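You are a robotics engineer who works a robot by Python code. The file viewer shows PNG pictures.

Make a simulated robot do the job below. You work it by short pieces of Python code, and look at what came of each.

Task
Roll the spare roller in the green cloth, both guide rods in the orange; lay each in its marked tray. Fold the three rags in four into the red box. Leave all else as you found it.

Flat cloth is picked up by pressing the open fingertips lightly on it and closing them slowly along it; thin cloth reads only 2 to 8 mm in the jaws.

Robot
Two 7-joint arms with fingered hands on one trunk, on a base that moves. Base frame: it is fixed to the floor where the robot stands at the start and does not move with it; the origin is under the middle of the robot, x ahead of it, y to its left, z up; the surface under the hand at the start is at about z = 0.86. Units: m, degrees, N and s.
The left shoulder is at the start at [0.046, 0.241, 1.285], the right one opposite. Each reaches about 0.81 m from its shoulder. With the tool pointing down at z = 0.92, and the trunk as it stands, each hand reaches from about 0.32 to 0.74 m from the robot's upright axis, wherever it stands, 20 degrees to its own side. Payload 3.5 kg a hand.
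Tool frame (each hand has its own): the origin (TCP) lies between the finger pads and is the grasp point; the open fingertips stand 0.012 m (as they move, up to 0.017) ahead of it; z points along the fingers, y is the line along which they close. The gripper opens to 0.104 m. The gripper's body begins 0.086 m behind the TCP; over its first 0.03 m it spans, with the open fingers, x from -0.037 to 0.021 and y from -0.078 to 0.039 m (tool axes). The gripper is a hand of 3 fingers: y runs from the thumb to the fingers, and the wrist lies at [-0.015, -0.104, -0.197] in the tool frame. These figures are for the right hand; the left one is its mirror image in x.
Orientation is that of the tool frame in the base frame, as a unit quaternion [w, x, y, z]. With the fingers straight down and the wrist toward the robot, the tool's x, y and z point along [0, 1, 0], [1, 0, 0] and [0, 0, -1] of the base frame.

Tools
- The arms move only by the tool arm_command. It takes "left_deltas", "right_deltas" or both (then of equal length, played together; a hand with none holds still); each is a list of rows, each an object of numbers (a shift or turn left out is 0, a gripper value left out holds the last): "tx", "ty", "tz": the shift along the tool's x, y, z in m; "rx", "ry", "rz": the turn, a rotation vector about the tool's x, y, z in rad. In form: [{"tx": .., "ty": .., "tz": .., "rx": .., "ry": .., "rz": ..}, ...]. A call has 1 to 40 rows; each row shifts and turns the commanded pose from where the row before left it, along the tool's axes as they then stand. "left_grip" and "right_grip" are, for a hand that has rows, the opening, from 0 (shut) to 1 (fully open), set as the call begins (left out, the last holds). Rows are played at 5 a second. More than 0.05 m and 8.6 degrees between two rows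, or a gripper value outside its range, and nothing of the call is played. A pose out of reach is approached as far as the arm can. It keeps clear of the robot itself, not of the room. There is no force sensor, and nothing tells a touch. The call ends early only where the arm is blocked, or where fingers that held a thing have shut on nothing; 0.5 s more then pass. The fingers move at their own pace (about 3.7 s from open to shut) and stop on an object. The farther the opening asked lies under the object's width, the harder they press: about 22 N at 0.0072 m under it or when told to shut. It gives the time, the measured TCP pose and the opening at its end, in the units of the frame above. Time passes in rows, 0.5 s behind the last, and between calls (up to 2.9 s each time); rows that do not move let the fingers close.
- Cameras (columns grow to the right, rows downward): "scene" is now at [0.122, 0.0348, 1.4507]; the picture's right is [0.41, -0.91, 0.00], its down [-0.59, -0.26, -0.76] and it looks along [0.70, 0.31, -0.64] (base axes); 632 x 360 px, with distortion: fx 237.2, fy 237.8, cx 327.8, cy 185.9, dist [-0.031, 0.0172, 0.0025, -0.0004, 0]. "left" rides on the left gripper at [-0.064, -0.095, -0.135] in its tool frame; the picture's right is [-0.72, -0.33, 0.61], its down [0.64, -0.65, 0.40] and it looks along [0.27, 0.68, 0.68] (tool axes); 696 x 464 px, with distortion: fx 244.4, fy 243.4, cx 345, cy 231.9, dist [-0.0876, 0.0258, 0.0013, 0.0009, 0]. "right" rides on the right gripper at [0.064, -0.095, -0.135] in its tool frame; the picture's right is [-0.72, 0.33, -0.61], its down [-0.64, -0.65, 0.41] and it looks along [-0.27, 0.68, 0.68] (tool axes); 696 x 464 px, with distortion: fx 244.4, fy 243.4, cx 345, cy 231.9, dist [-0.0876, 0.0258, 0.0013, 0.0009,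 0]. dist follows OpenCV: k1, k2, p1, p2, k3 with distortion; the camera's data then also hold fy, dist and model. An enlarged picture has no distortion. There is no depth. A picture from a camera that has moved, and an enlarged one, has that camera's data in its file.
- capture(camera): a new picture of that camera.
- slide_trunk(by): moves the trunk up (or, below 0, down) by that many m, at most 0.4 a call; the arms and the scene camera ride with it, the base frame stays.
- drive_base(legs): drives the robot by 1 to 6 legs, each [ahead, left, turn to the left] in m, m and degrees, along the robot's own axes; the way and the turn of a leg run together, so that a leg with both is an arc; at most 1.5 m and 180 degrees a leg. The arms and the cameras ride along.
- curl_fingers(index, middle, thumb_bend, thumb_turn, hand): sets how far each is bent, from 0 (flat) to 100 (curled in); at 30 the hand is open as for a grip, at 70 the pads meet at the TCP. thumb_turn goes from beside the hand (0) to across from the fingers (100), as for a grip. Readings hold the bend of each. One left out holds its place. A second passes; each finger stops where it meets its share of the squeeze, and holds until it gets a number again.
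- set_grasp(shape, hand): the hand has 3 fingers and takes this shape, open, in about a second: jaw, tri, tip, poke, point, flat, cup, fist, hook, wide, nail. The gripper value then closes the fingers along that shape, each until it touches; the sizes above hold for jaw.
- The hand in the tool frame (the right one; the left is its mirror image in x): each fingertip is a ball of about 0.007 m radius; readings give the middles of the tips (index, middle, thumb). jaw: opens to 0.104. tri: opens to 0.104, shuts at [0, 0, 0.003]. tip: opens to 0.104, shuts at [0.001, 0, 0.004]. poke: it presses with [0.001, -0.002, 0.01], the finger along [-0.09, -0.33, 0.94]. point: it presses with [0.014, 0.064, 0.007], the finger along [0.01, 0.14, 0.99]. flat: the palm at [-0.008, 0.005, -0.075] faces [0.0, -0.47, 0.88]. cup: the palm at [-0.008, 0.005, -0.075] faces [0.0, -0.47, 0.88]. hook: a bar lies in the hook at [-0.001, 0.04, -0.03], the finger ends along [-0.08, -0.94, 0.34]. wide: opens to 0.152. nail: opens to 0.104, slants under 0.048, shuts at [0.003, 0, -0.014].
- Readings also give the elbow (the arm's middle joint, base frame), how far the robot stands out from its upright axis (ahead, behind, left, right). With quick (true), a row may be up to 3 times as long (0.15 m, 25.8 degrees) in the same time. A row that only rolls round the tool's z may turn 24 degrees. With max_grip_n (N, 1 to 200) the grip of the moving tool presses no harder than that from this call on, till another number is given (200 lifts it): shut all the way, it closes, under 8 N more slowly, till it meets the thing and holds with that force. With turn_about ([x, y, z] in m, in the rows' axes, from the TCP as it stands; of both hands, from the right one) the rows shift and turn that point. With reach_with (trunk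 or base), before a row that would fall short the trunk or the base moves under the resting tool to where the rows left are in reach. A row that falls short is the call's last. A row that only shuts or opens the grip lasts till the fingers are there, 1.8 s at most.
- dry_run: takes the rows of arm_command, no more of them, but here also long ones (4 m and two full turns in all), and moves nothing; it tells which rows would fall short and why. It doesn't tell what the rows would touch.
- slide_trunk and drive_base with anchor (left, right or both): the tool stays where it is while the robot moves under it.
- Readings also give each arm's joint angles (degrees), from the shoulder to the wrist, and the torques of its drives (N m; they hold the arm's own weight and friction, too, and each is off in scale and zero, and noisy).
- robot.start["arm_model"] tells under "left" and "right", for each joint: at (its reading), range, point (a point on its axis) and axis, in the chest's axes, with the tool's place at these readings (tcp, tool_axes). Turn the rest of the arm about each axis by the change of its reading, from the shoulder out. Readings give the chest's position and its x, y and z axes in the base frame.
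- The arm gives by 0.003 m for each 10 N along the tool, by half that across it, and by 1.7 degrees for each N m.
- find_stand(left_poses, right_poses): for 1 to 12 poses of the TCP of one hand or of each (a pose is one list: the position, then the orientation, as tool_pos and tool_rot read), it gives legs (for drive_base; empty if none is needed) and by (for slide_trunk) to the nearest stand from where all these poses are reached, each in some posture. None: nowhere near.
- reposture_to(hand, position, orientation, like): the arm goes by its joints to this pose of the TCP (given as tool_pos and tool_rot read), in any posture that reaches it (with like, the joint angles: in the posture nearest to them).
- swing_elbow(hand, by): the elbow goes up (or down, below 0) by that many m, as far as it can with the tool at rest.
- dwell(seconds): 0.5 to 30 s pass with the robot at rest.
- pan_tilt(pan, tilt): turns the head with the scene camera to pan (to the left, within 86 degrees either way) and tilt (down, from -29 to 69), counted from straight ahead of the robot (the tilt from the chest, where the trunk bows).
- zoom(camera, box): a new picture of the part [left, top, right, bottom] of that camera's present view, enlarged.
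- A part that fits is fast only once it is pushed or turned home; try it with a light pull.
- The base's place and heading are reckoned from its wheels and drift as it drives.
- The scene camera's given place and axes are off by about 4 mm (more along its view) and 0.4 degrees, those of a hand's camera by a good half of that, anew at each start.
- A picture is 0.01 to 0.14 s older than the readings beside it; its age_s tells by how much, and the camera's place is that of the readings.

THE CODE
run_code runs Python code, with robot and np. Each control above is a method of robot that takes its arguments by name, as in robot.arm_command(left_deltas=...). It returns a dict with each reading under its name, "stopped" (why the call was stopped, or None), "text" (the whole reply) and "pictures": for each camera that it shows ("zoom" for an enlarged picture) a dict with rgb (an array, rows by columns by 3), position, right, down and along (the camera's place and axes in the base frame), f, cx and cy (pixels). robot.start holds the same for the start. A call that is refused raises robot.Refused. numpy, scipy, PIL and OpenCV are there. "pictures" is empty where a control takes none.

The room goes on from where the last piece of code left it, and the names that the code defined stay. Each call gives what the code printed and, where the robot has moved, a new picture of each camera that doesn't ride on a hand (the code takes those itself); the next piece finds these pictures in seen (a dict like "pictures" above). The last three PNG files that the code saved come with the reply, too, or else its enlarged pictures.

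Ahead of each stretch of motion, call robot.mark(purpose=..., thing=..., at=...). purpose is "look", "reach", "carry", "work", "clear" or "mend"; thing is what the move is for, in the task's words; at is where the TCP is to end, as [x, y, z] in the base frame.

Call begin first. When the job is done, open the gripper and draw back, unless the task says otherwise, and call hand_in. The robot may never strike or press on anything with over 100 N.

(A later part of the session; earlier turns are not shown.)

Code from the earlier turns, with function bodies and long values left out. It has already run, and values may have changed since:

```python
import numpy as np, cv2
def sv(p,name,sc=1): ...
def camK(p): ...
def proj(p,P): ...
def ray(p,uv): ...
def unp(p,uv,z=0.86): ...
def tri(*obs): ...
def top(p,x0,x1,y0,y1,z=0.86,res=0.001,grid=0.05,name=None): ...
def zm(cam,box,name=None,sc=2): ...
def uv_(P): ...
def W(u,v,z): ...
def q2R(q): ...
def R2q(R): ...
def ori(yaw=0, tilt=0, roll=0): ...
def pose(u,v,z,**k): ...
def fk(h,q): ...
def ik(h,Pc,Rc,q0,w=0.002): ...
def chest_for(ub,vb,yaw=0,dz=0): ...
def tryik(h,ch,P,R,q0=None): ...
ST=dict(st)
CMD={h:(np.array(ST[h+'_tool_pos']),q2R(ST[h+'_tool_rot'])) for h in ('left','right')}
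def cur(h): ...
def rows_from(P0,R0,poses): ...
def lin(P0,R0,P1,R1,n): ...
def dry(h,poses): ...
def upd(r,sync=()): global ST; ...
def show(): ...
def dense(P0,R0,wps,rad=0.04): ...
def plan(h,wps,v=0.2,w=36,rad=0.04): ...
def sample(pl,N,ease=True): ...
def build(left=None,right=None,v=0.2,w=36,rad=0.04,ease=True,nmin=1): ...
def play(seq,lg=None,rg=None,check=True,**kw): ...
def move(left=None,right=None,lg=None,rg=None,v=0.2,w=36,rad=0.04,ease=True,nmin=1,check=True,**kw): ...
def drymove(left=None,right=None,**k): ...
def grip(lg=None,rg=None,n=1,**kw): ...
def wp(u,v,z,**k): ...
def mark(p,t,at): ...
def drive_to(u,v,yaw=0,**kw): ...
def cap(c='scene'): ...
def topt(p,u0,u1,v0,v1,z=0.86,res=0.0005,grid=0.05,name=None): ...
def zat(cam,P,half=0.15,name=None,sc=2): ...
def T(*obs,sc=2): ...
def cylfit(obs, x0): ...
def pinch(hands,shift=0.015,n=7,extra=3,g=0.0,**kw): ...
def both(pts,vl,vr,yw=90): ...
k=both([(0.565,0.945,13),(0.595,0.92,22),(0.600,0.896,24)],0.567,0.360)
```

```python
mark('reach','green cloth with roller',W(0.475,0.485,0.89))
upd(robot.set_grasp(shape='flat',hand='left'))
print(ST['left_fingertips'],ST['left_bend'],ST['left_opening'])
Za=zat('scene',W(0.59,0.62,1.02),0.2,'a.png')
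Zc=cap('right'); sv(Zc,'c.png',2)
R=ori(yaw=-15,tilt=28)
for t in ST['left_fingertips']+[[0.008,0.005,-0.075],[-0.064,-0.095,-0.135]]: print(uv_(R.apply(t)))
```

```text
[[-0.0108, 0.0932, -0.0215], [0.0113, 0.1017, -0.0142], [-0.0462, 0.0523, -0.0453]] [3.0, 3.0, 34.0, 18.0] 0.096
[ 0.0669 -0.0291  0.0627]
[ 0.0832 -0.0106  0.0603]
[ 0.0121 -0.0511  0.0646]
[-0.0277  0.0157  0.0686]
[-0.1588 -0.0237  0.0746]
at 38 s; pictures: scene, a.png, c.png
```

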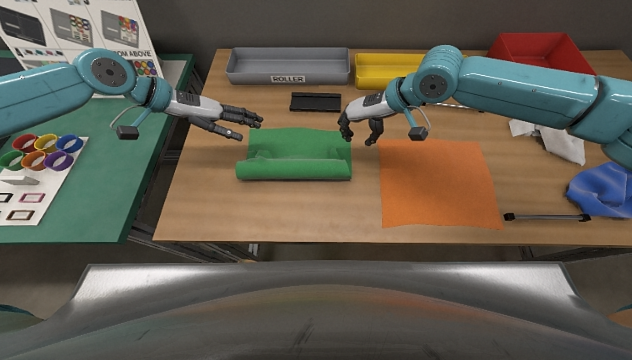

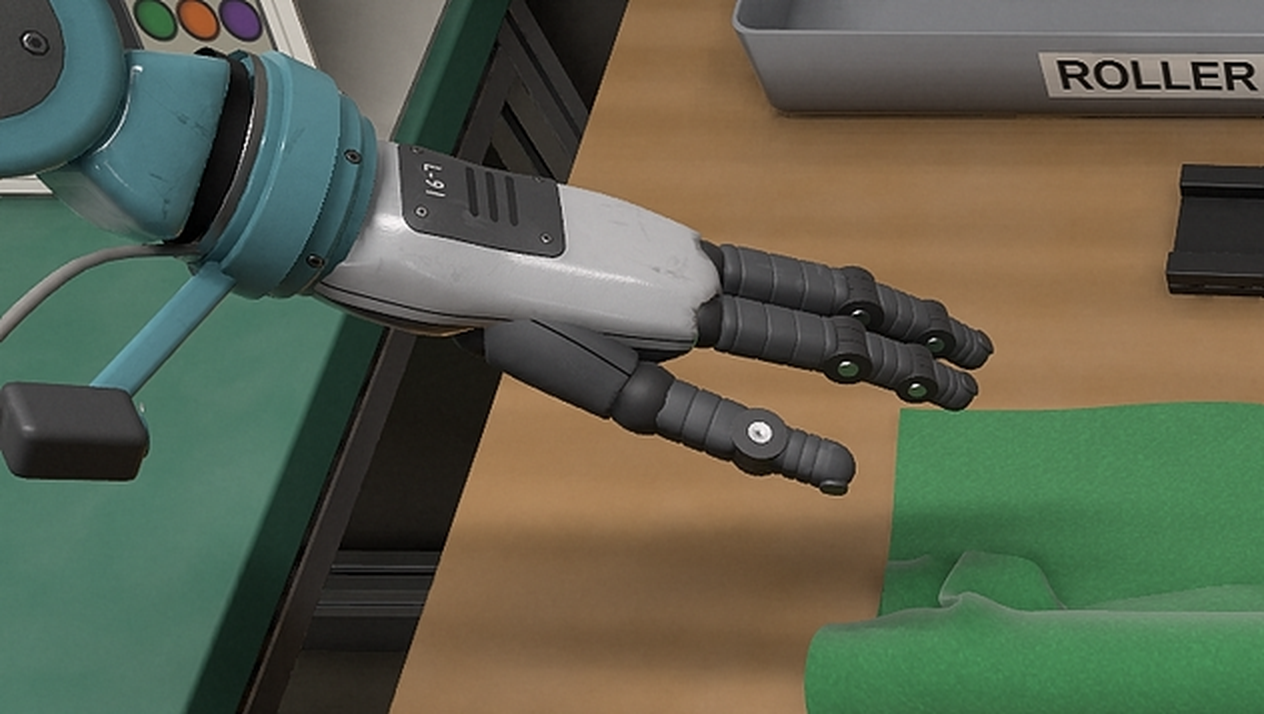

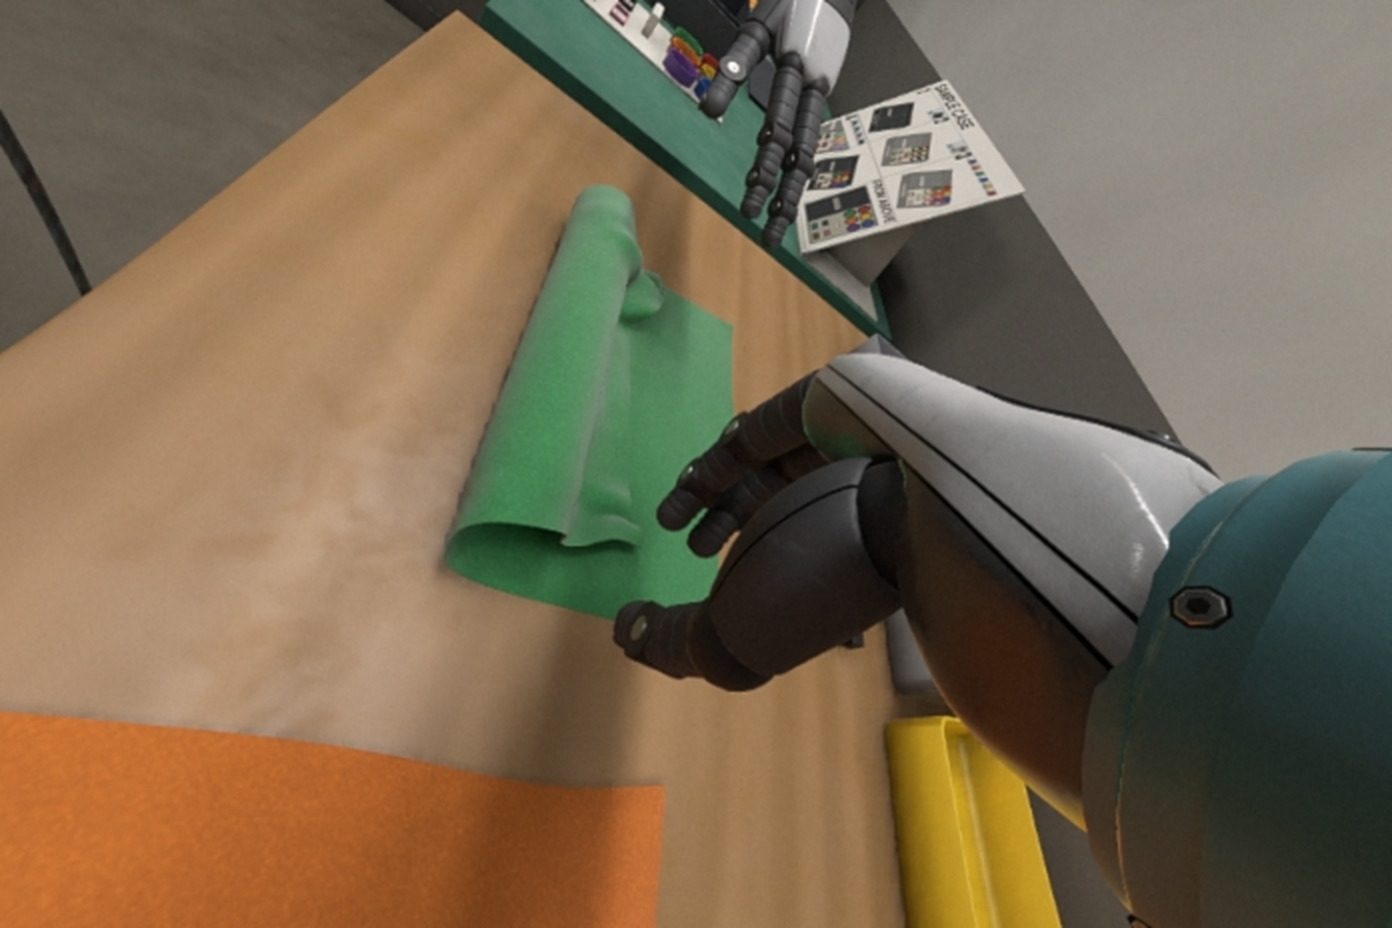

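```python
def tool_plane(p,uv,h,x):
    P,R=cur(h); c,D=ray(p,[uv[0]/2-.25,uv[1]/2-.25]); c=R.inv().apply(c-P); d=R.inv().apply(D[0]); t=(x-c[0])/d[0]; return (c+t*d).round(4)
for nm,uv,x in [('tip',(958,390),-0.0108),('DIP',(918,389),-0.018),('PIP',(848,368),-0.019),('MCP',(710,322),-0.013),('palm low',(670,360),-0.015),('mtip',(974,349),0.011),('mDIP',(935,343),0.004),('mPIP',(860,313),0.003),('mMCP',(712,258),0.011),('th tip',(835,468),-0.046),('thIP',(760,432),-0.052),('thMCP',(640,398),-0.04)]:
    print(nm,tool_plane(Za,uv,'left',x))
S=cap(); topt(S,0.45,0.85,0.25,0.7,z=0.885,name='t.png');
```

```text
tip [-0.0108  0.0919 -0.0198]
DIP [-0.018   0.0802 -0.0328]
PIP [-0.019   0.0622 -0.0511]
MCP [-0.013   0.0292 -0.0778]
palm low [-0.015   0.0129 -0.0688]
mtip [ 0.011   0.1008 -0.0141]
mDIP [ 0.004   0.0893 -0.0288]
mPIP [ 0.003   0.0701 -0.0511]
mMCP [ 0.011  0.034 -0.08 ]
th tip [-0.046   0.0488 -0.0376]
thIP [-0.052   0.035  -0.0683]
thMCP [-0.04    0.0063 -0.0816]
at 38 s; pictures: t.png
```

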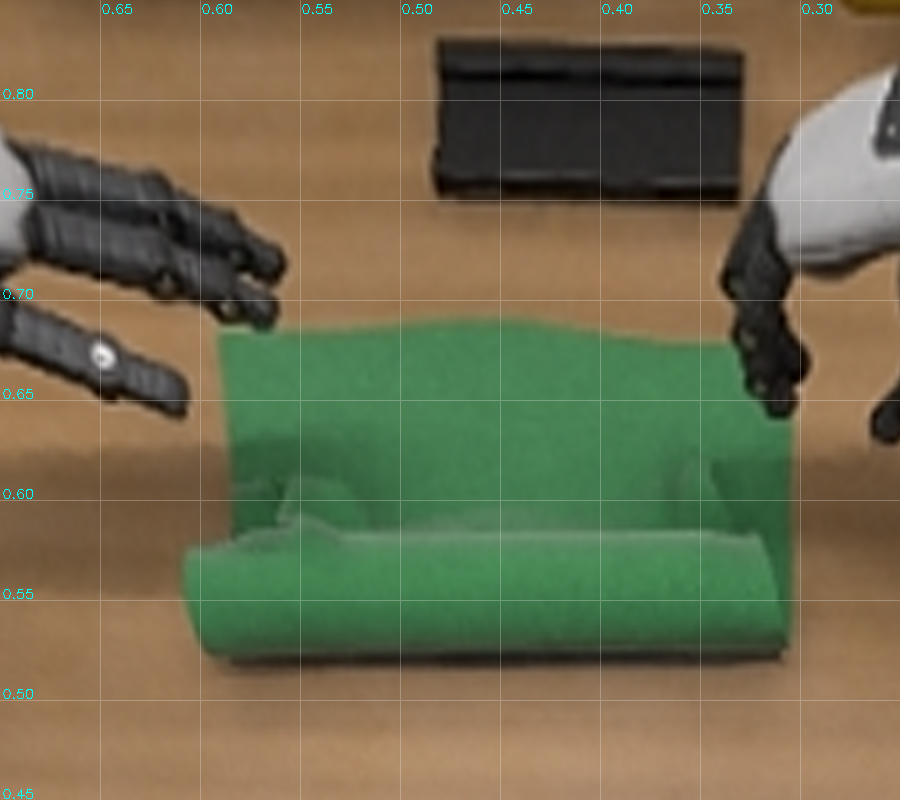

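```python
g=wp(0.484,0.468,0.850,tilt=33)
k=dict(left=[wp(0.50,0.50,0.90,tilt=27,yaw=-15),wp(0.484,0.468,0.875,tilt=33),wp(0.484,0.468,0.857,tilt=33)])
print(drymove(left=k['left']+[g,wp(0.72,0.468,0.85,tilt=33)]))
mark('reach','green cloth with roller',g)
move(**k,v=0.15,w=42)
show(); print(ST['left_fingertips'],ST['left_bend']); t0=np.array(ST['left_joint torques'])
Za=zat('scene',W(0.55,0.46,0.89),0.3,'a.png')
Zc=zat('right',W(0.53,0.46,0.9),0.15,'c.png')
```

```text
every row is in reach
left fingertips at the last pose, as now bent (base frame): [[0.847, 0.328, 0.919], [0.862, 0.348, 0.918], [0.795, 0.3, 0.916]]
left uvz [0.4835 0.4681 0.8573] cmd-meas [ 0.0005 -0.0001 -0.0003] dang 0.3 open 0.096 flat q [0, 31, -64, 116, -60, -67, 85] elb [0.17 0.73 1.01]
right uvz [0.5897 0.2903 0.9658] cmd-meas [ 0.0003 -0.0003 -0.0008] dang 0.2 open 0.0314 jaw q [74, 40, -87, 103, 78, -47, -8] elb [ 0.42 -0.05  1.2 ]
base [0.1368 0.3626] -8.5 chest z 1.2866 t 41.0
[[-0.0121, 0.0962, -0.0249], [0.0108, 0.1055, -0.019], [-0.0413, 0.0562, -0.0471]] [0.0, 0.0, 70.0, 0.0]
at 41 s; pictures: scene, a.png, c.png
```

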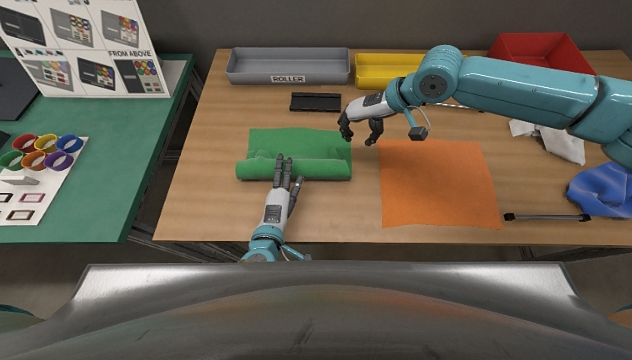

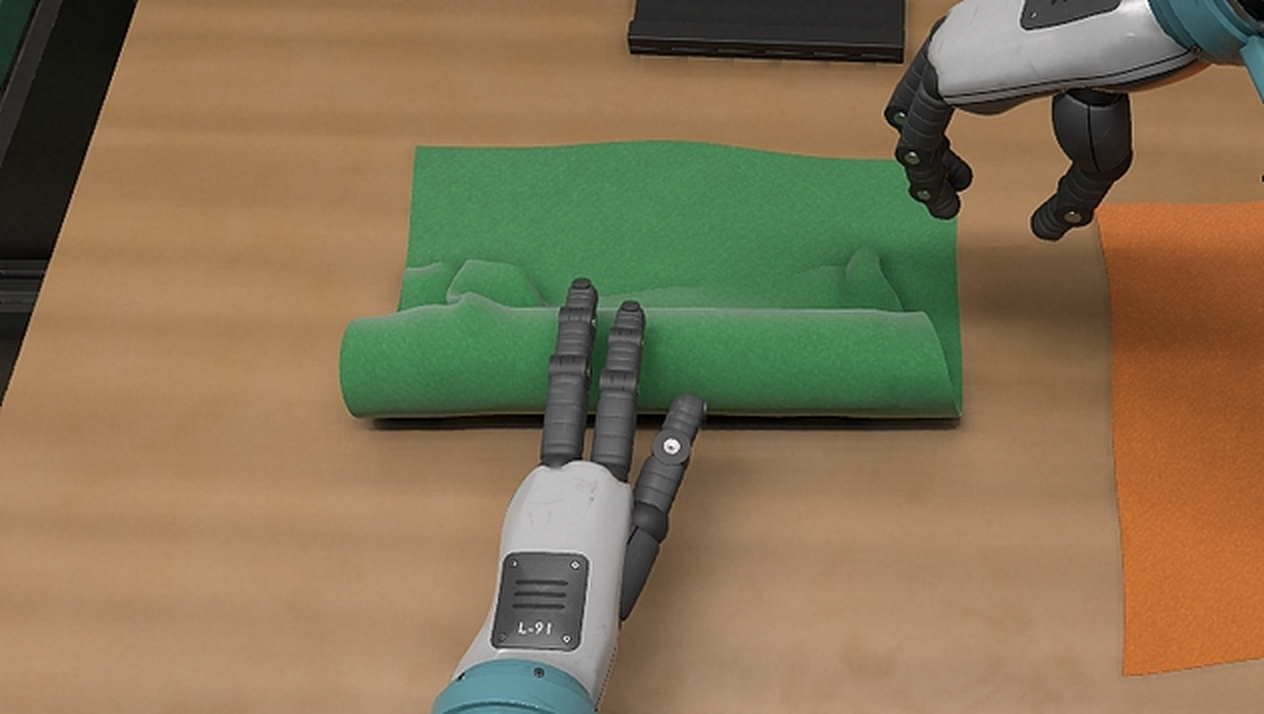

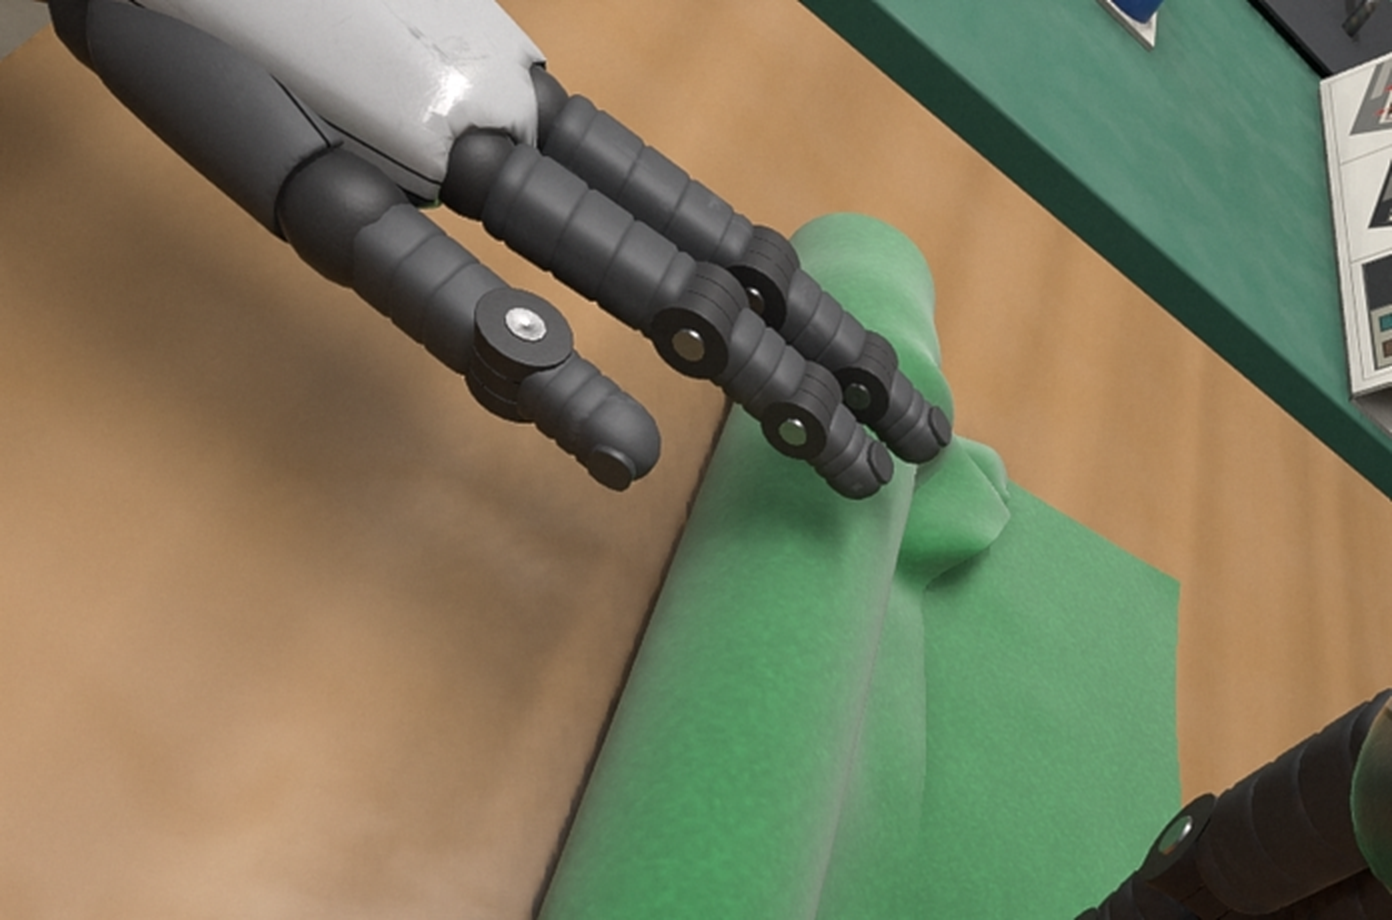

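```python
mark('work','green cloth with roller',W(0.56,0.468,0.842))
move(left=[wp(0.485,0.468,0.8435,tilt=33)],v=0.04)
show(); print(ST['left_fingertips'],ST['left_bend'],np.array(ST['left_joint torques'])-t0)
if CMD['left'][0][2]-cur('left')[0][2]<-0.0008:
    move(left=[wp(0.56,0.468,0.842,tilt=33)],v=0.05)
    show(); print(ST['left_fingertips'],ST['left_bend'],np.array(ST['left_joint torques'])-t0)
Za=zat('scene',W(0.58,0.46,0.89),0.3,'a.png')
Zc=zat('right',W(0.58,0.42,0.9),0.18,'c.png')
```

```text
left uvz [0.4848 0.4677 0.844 ] cmd-meas [ 0.0002  0.0003 -0.0005] dang 0.3 open 0.096 flat q [0, 30, -64, 113, -62, -65, 87] elb [0.17 0.73 1.01]
right uvz [0.5897 0.2903 0.9658] cmd-meas [ 0.0003 -0.0003 -0.0008] dang 0.2 open 0.0314 jaw q [74, 40, -87, 103, 78, -47, -8] elb [ 0.42 -0.05  1.2 ]
base [0.1368 0.3626] -8.5 chest z 1.2866 t 41.7
[[-0.0121, 0.0962, -0.0249], [0.0108, 0.1055, -0.019], [-0.0413, 0.0562, -0.0471]] [0.0, 0.0, 70.0, 0.0] [-0.11 -0.19  0.3   0.01 -0.02 -0.06  0.07]
at 42 s; pictures: scene, a.png, c.png
```

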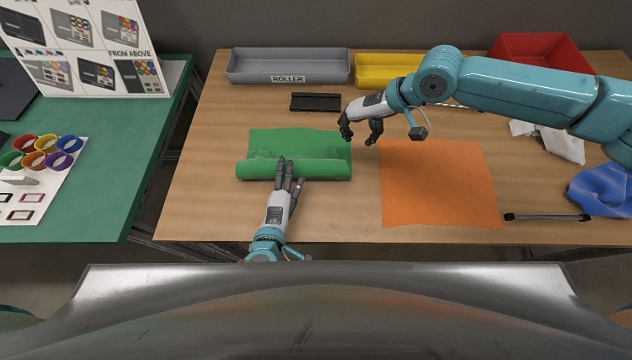

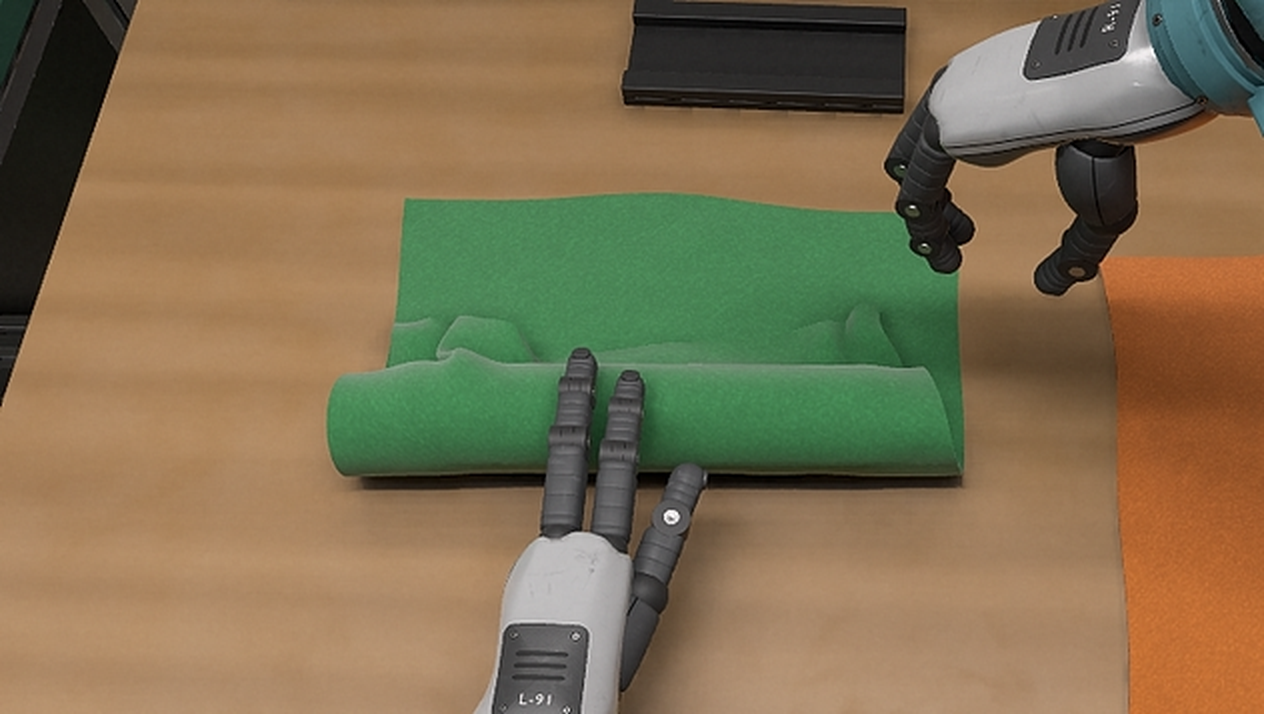

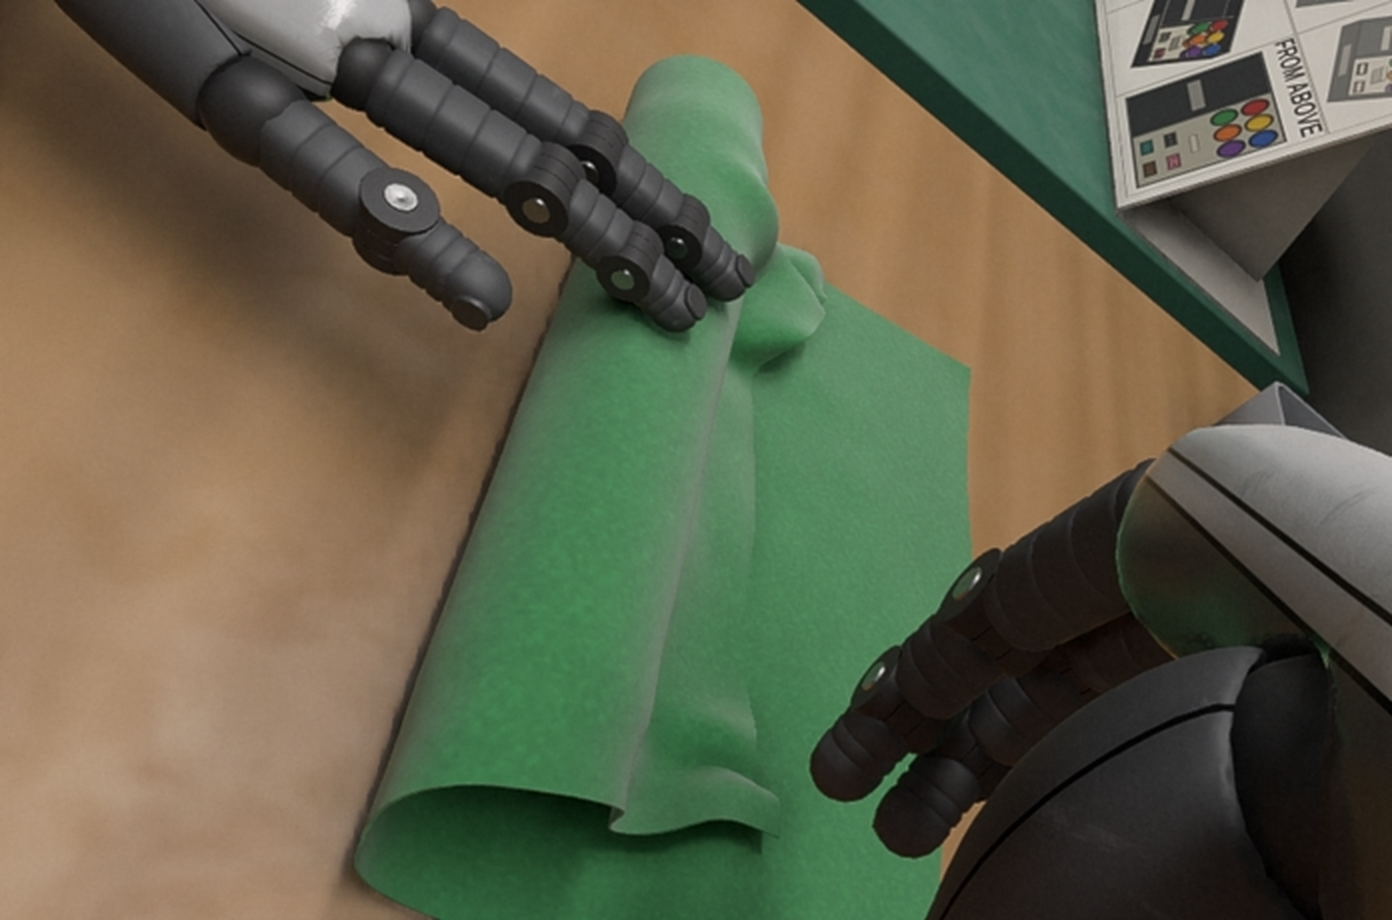

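```python
mark('work','green cloth with roller',W(0.56,0.468,0.839))
move(left=[wp(0.488,0.468,0.8405,tilt=33),wp(0.56,0.468,0.839,tilt=33)],v=0.045,rad=0.002)
show(); print(ST['left_fingertips'],ST['left_bend'],np.array(ST['left_joint torques'])-t0)
Za=zat('scene',W(0.58,0.46,0.89),0.3,'a.png')
Zc=zat('right',W(0.58,0.42,0.9),0.18,'c.png')
```

```text
left uvz [0.5583 0.4671 0.8419] cmd-meas [ 0.0017  0.0009 -0.0029] dang 0.7 open 0.0 flat q [9, 27, -61, 105, -54, -59, 86] elb [0.22 0.72 1.01]
right uvz [0.5893 0.2903 0.9661] cmd-meas [ 0.0007 -0.0003 -0.0011] dang 0.2 open 0.0314 jaw q [74, 40, -87, 103, 78, -47, -8] elb [ 0.42 -0.05  1.2 ]
base [0.1368 0.3626] -8.5 chest z 1.2863 t 44.2
[[-0.0116, 0.0973, -0.0251], [0.0108, 0.1055, -0.019], [-0.0412, 0.0579, -0.0486]] [0.0, 0.0, 32.0, 0.0] [ 0.79  0.31  0.67 -1.96  0.84 -0.27 -0.13]
at 44 s; pictures: scene, a.png, c.png
```

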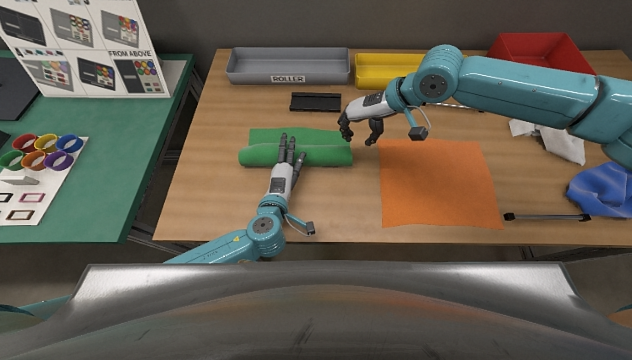

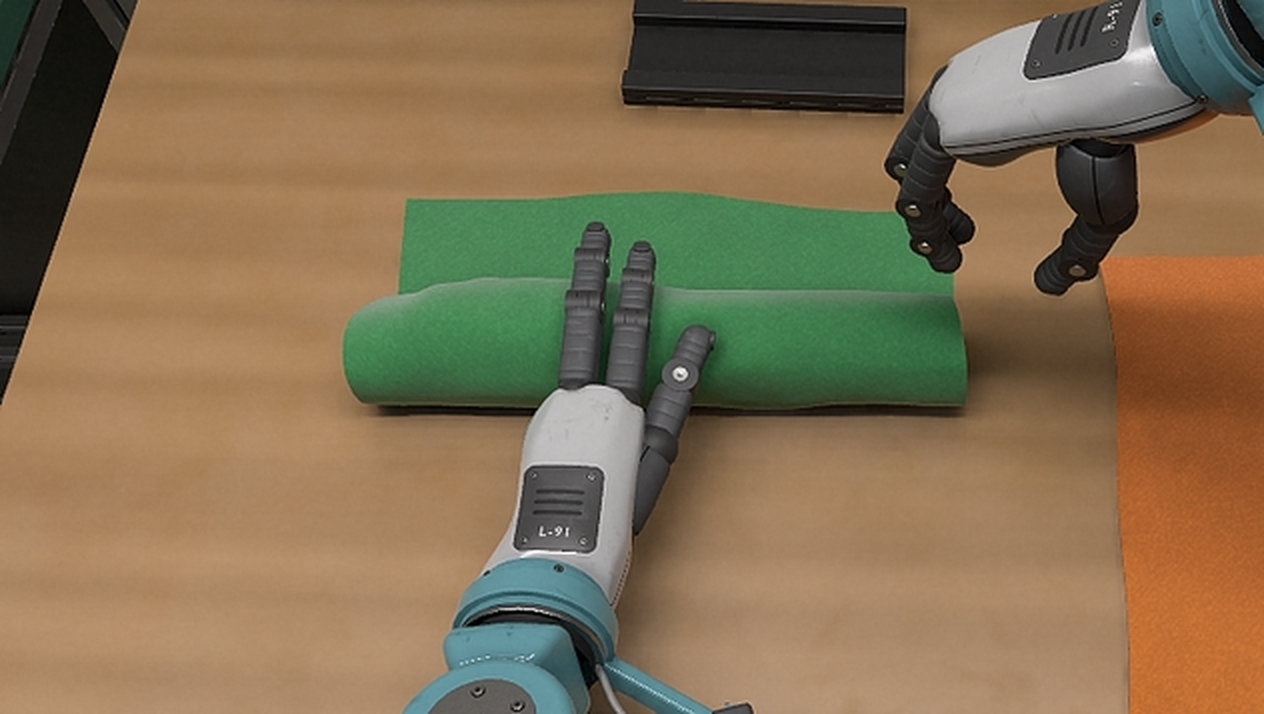

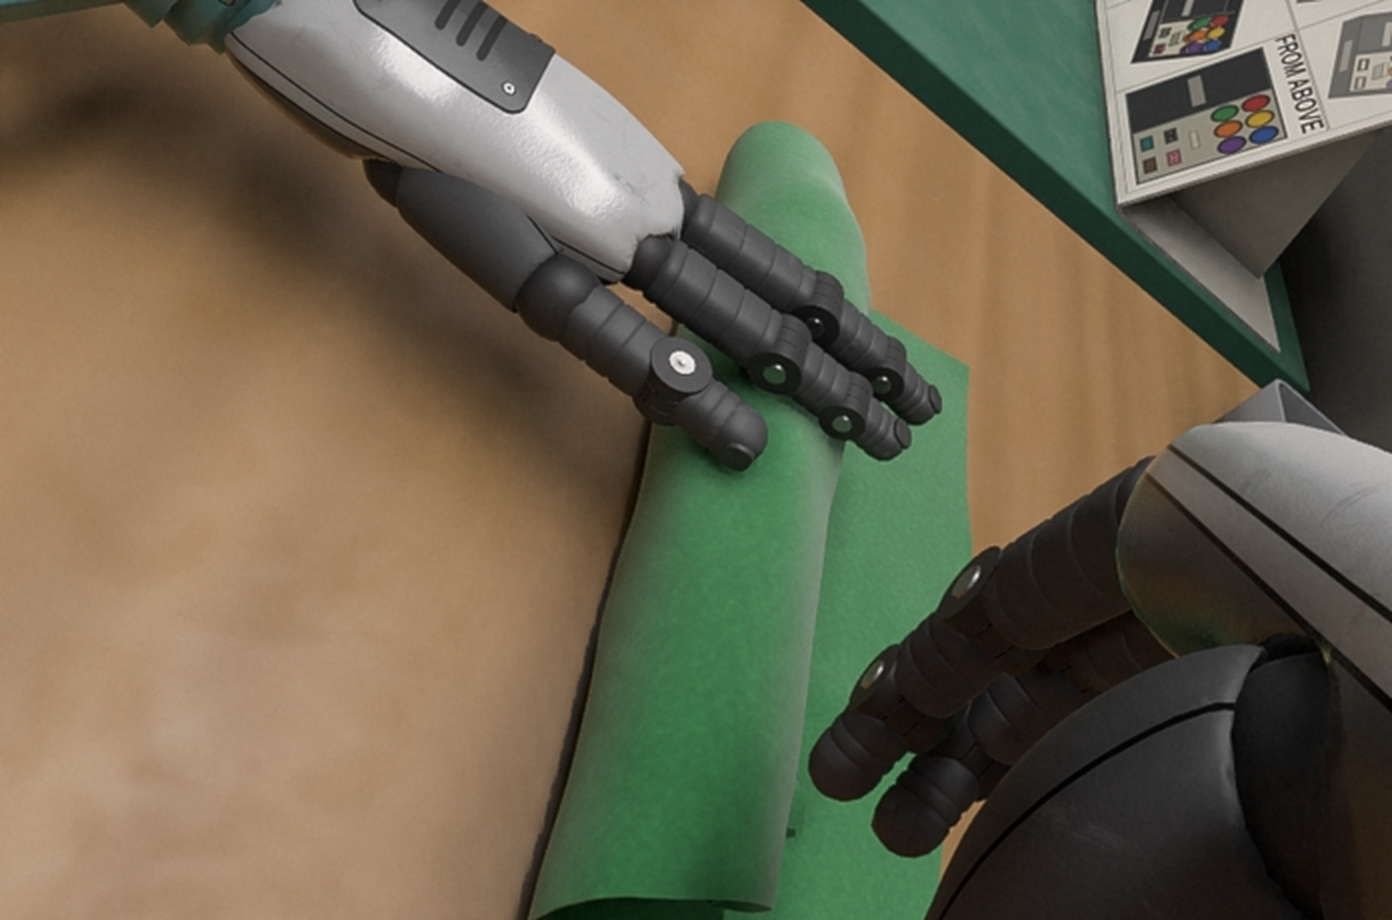

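```python
mark('work','green cloth with roller',W(0.68,0.468,0.843))
move(left=[wp(0.59,0.468,0.8435,tilt=33),wp(0.68,0.468,0.843,tilt=33)],v=0.06,rad=0.01)
show(); print(ST['left_fingertips'],ST['left_bend'],np.array(ST['left_joint torques'])-t0)
Za=zat('scene',W(0.64,0.46,0.89),0.3,'a.png')
Zc=zat('right',W(0.62,0.42,0.9),0.2,'c.png')
Zb=cap('left'); sv(Zb,'b.png',2)
```

```text
left uvz [0.6797 0.4659 0.8529] cmd-meas [ 0.0003  0.0021 -0.0099] dang 1.2 open 0.0 flat q [25, 20, -56, 87, -41, -49, 82] elb [0.3  0.68 1.02]
right uvz [0.5886 0.2899 0.9663] cmd-meas [ 0.0014  0.0001 -0.0013] dang 0.2 open 0.0314 jaw q [74, 40, -87, 103, 78, -47, -8] elb [ 0.42 -0.05  1.2 ]
base [0.1368 0.3625] -8.5 chest z 1.2867 t 47.4
[[-0.0131, 0.0961, -0.0246], [0.0108, 0.1055, -0.019], [-0.0408, 0.0558, -0.0467]] [0.0, 0.0, 70.0, 0.0] [-2.22  1.75 -1.74 -6.16  2.15 -0.54 -0.65]
at 49 s; pictures: scene, a.png, c.png, b.png
```

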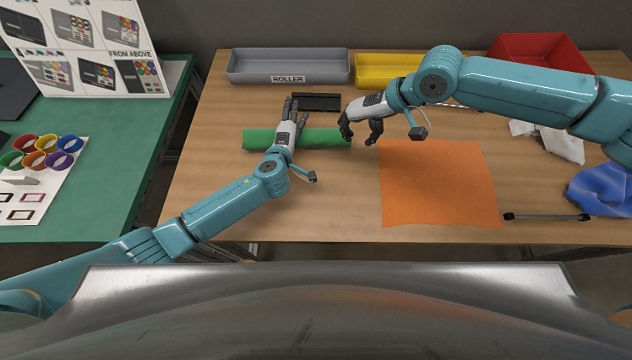

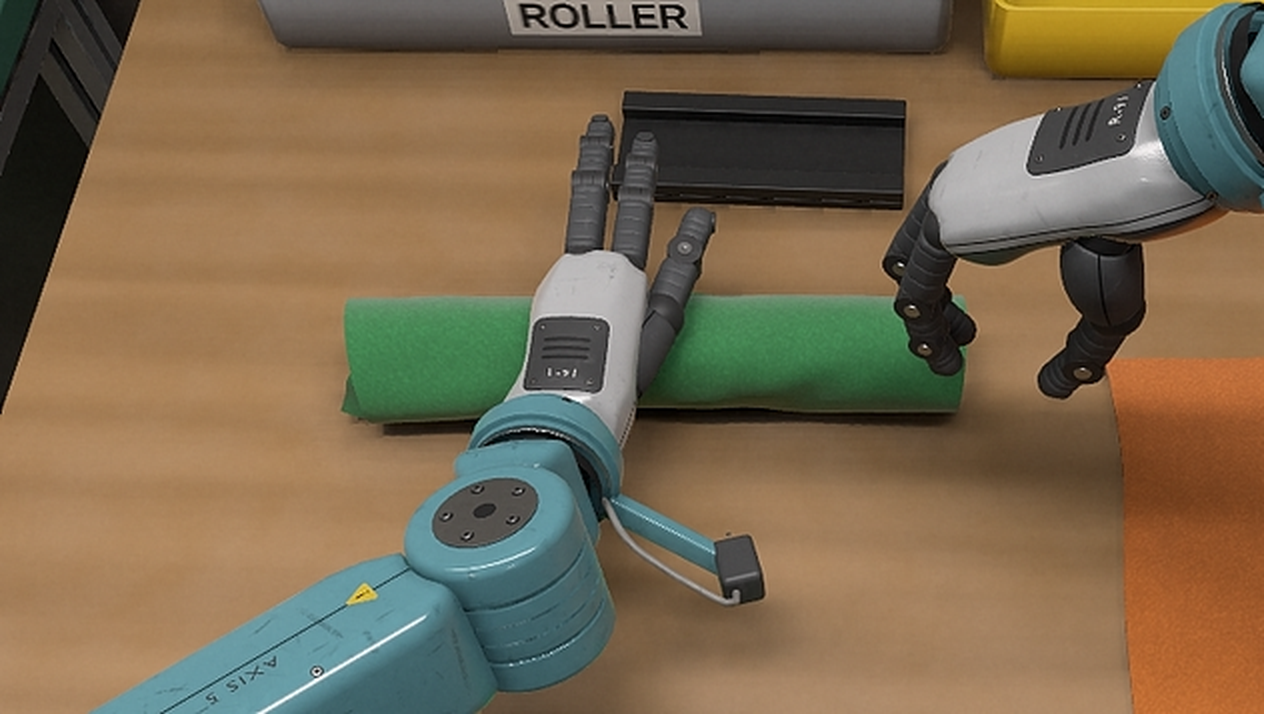

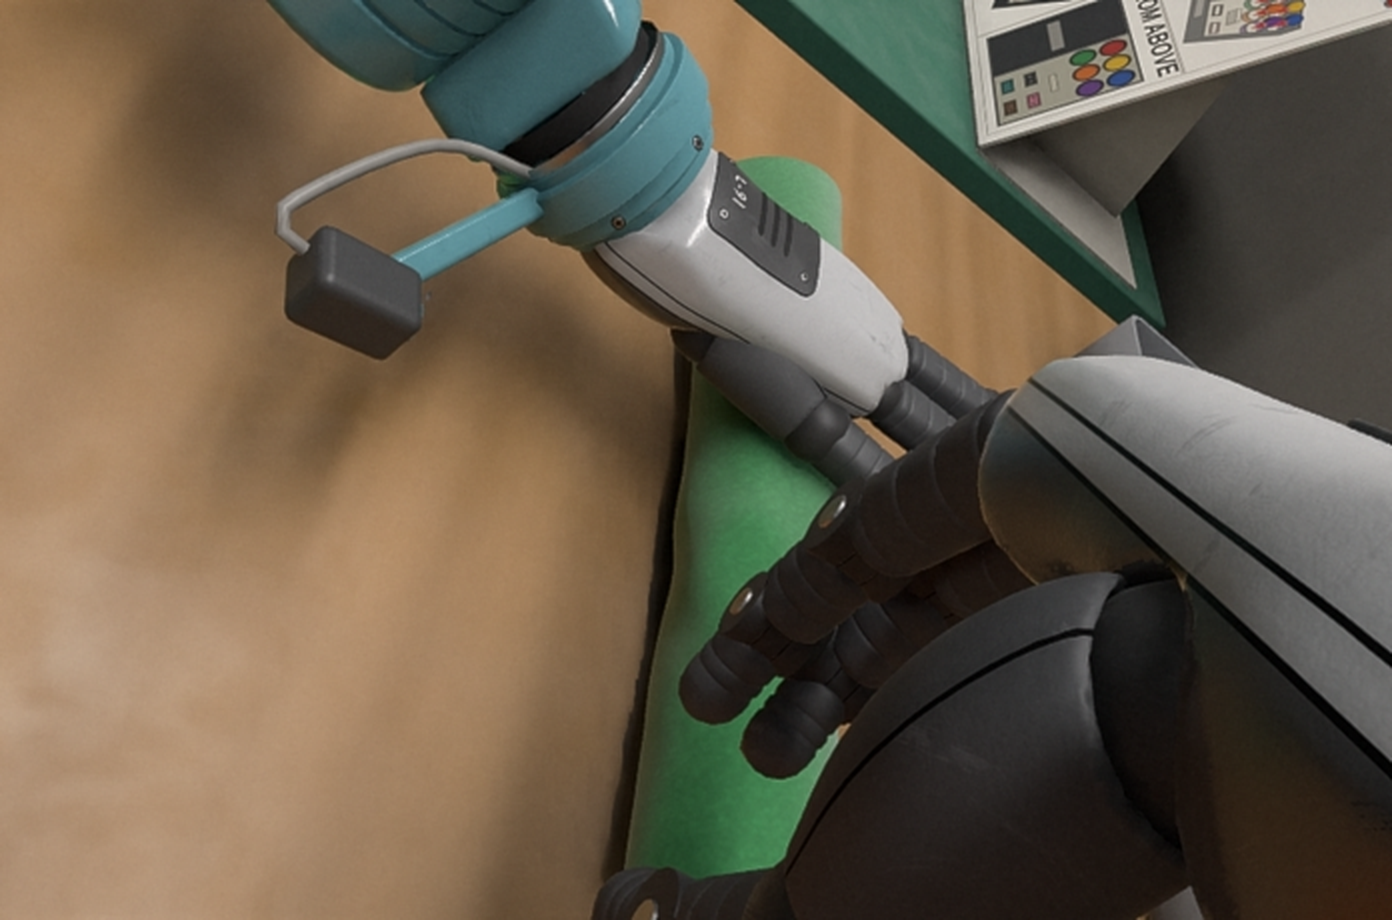

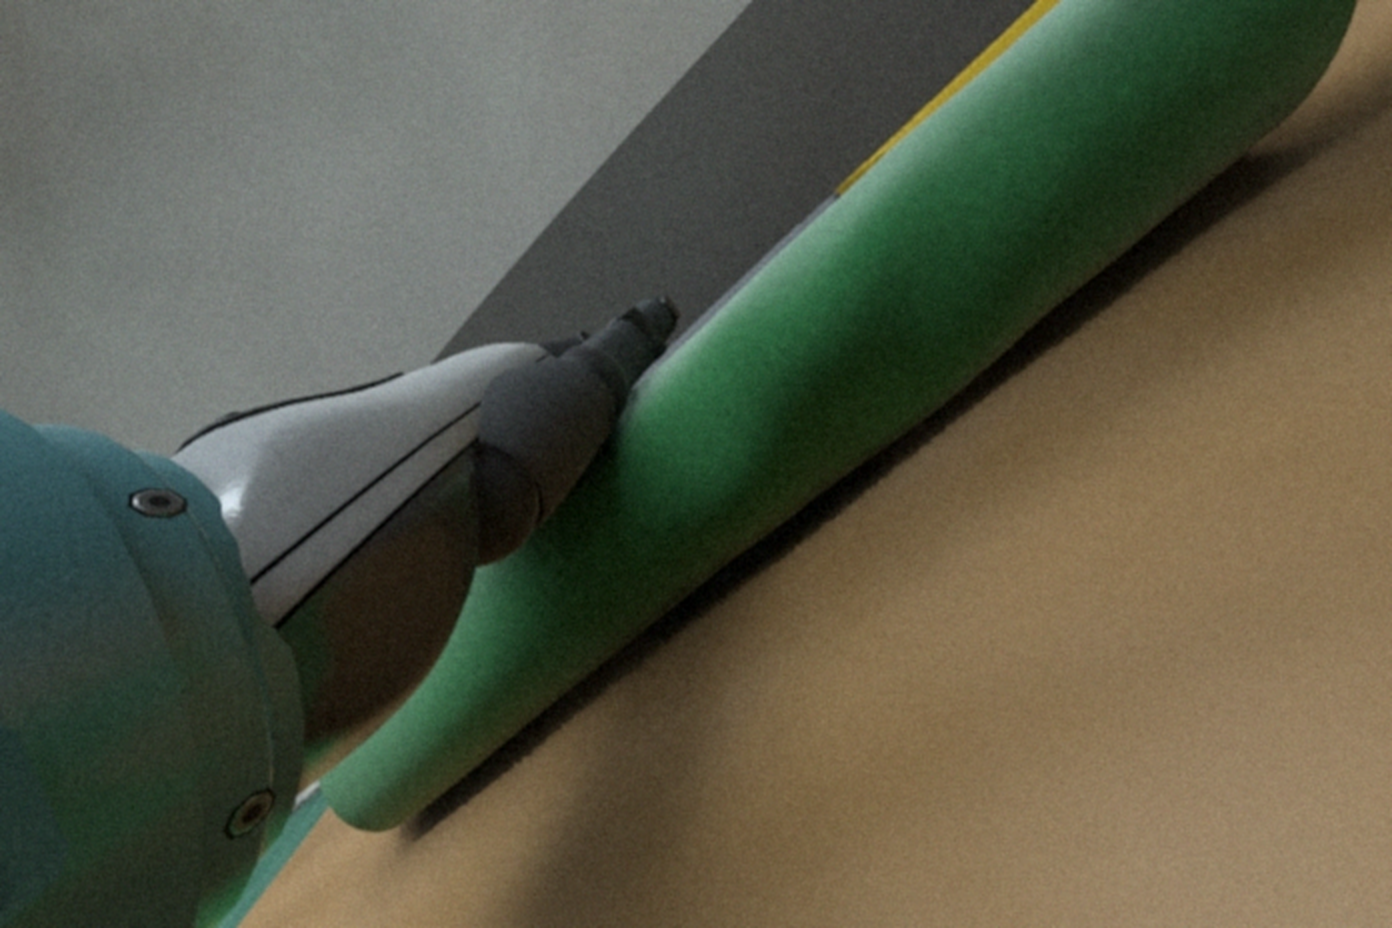

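```python
mark('work','green cloth with roller',W(0.585,0.468,0.843))
move(left=[wp(0.68,0.468,0.872,tilt=33),wp(0.585,0.468,0.868,tilt=33),wp(0.585,0.468,0.853,tilt=33)],v=0.13,rad=0.012)
show(); t0=np.array(ST['left_joint torques'])
Za=zat('scene',W(0.64,0.46,0.89),0.3,'a.png')
topt(Za,0.5,0.85,0.25,0.7,z=0.888,name='t.png');
Zc=zat('right',W(0.65,0.38,0.88),0.15,'c.png')
```

```text
left uvz [0.5836 0.4676 0.8533] cmd-meas [ 0.0014  0.0004 -0.0003] dang 0.2 open 0.0 flat q [12, 26, -59, 104, -49, -59, 82] elb [0.24 0.71 1.01]
right uvz [0.5898 0.2902 0.966 ] cmd-meas [ 0.0002 -0.0002 -0.001 ] dang 0.2 open 0.0314 jaw q [74, 40, -87, 103, 78, -47, -8] elb [ 0.42 -0.05  1.2 ]
base [0.1368 0.3626] -8.5 chest z 1.2864 t 51.2
at 51 s; pictures: scene, a.png, t.png, c.png
```

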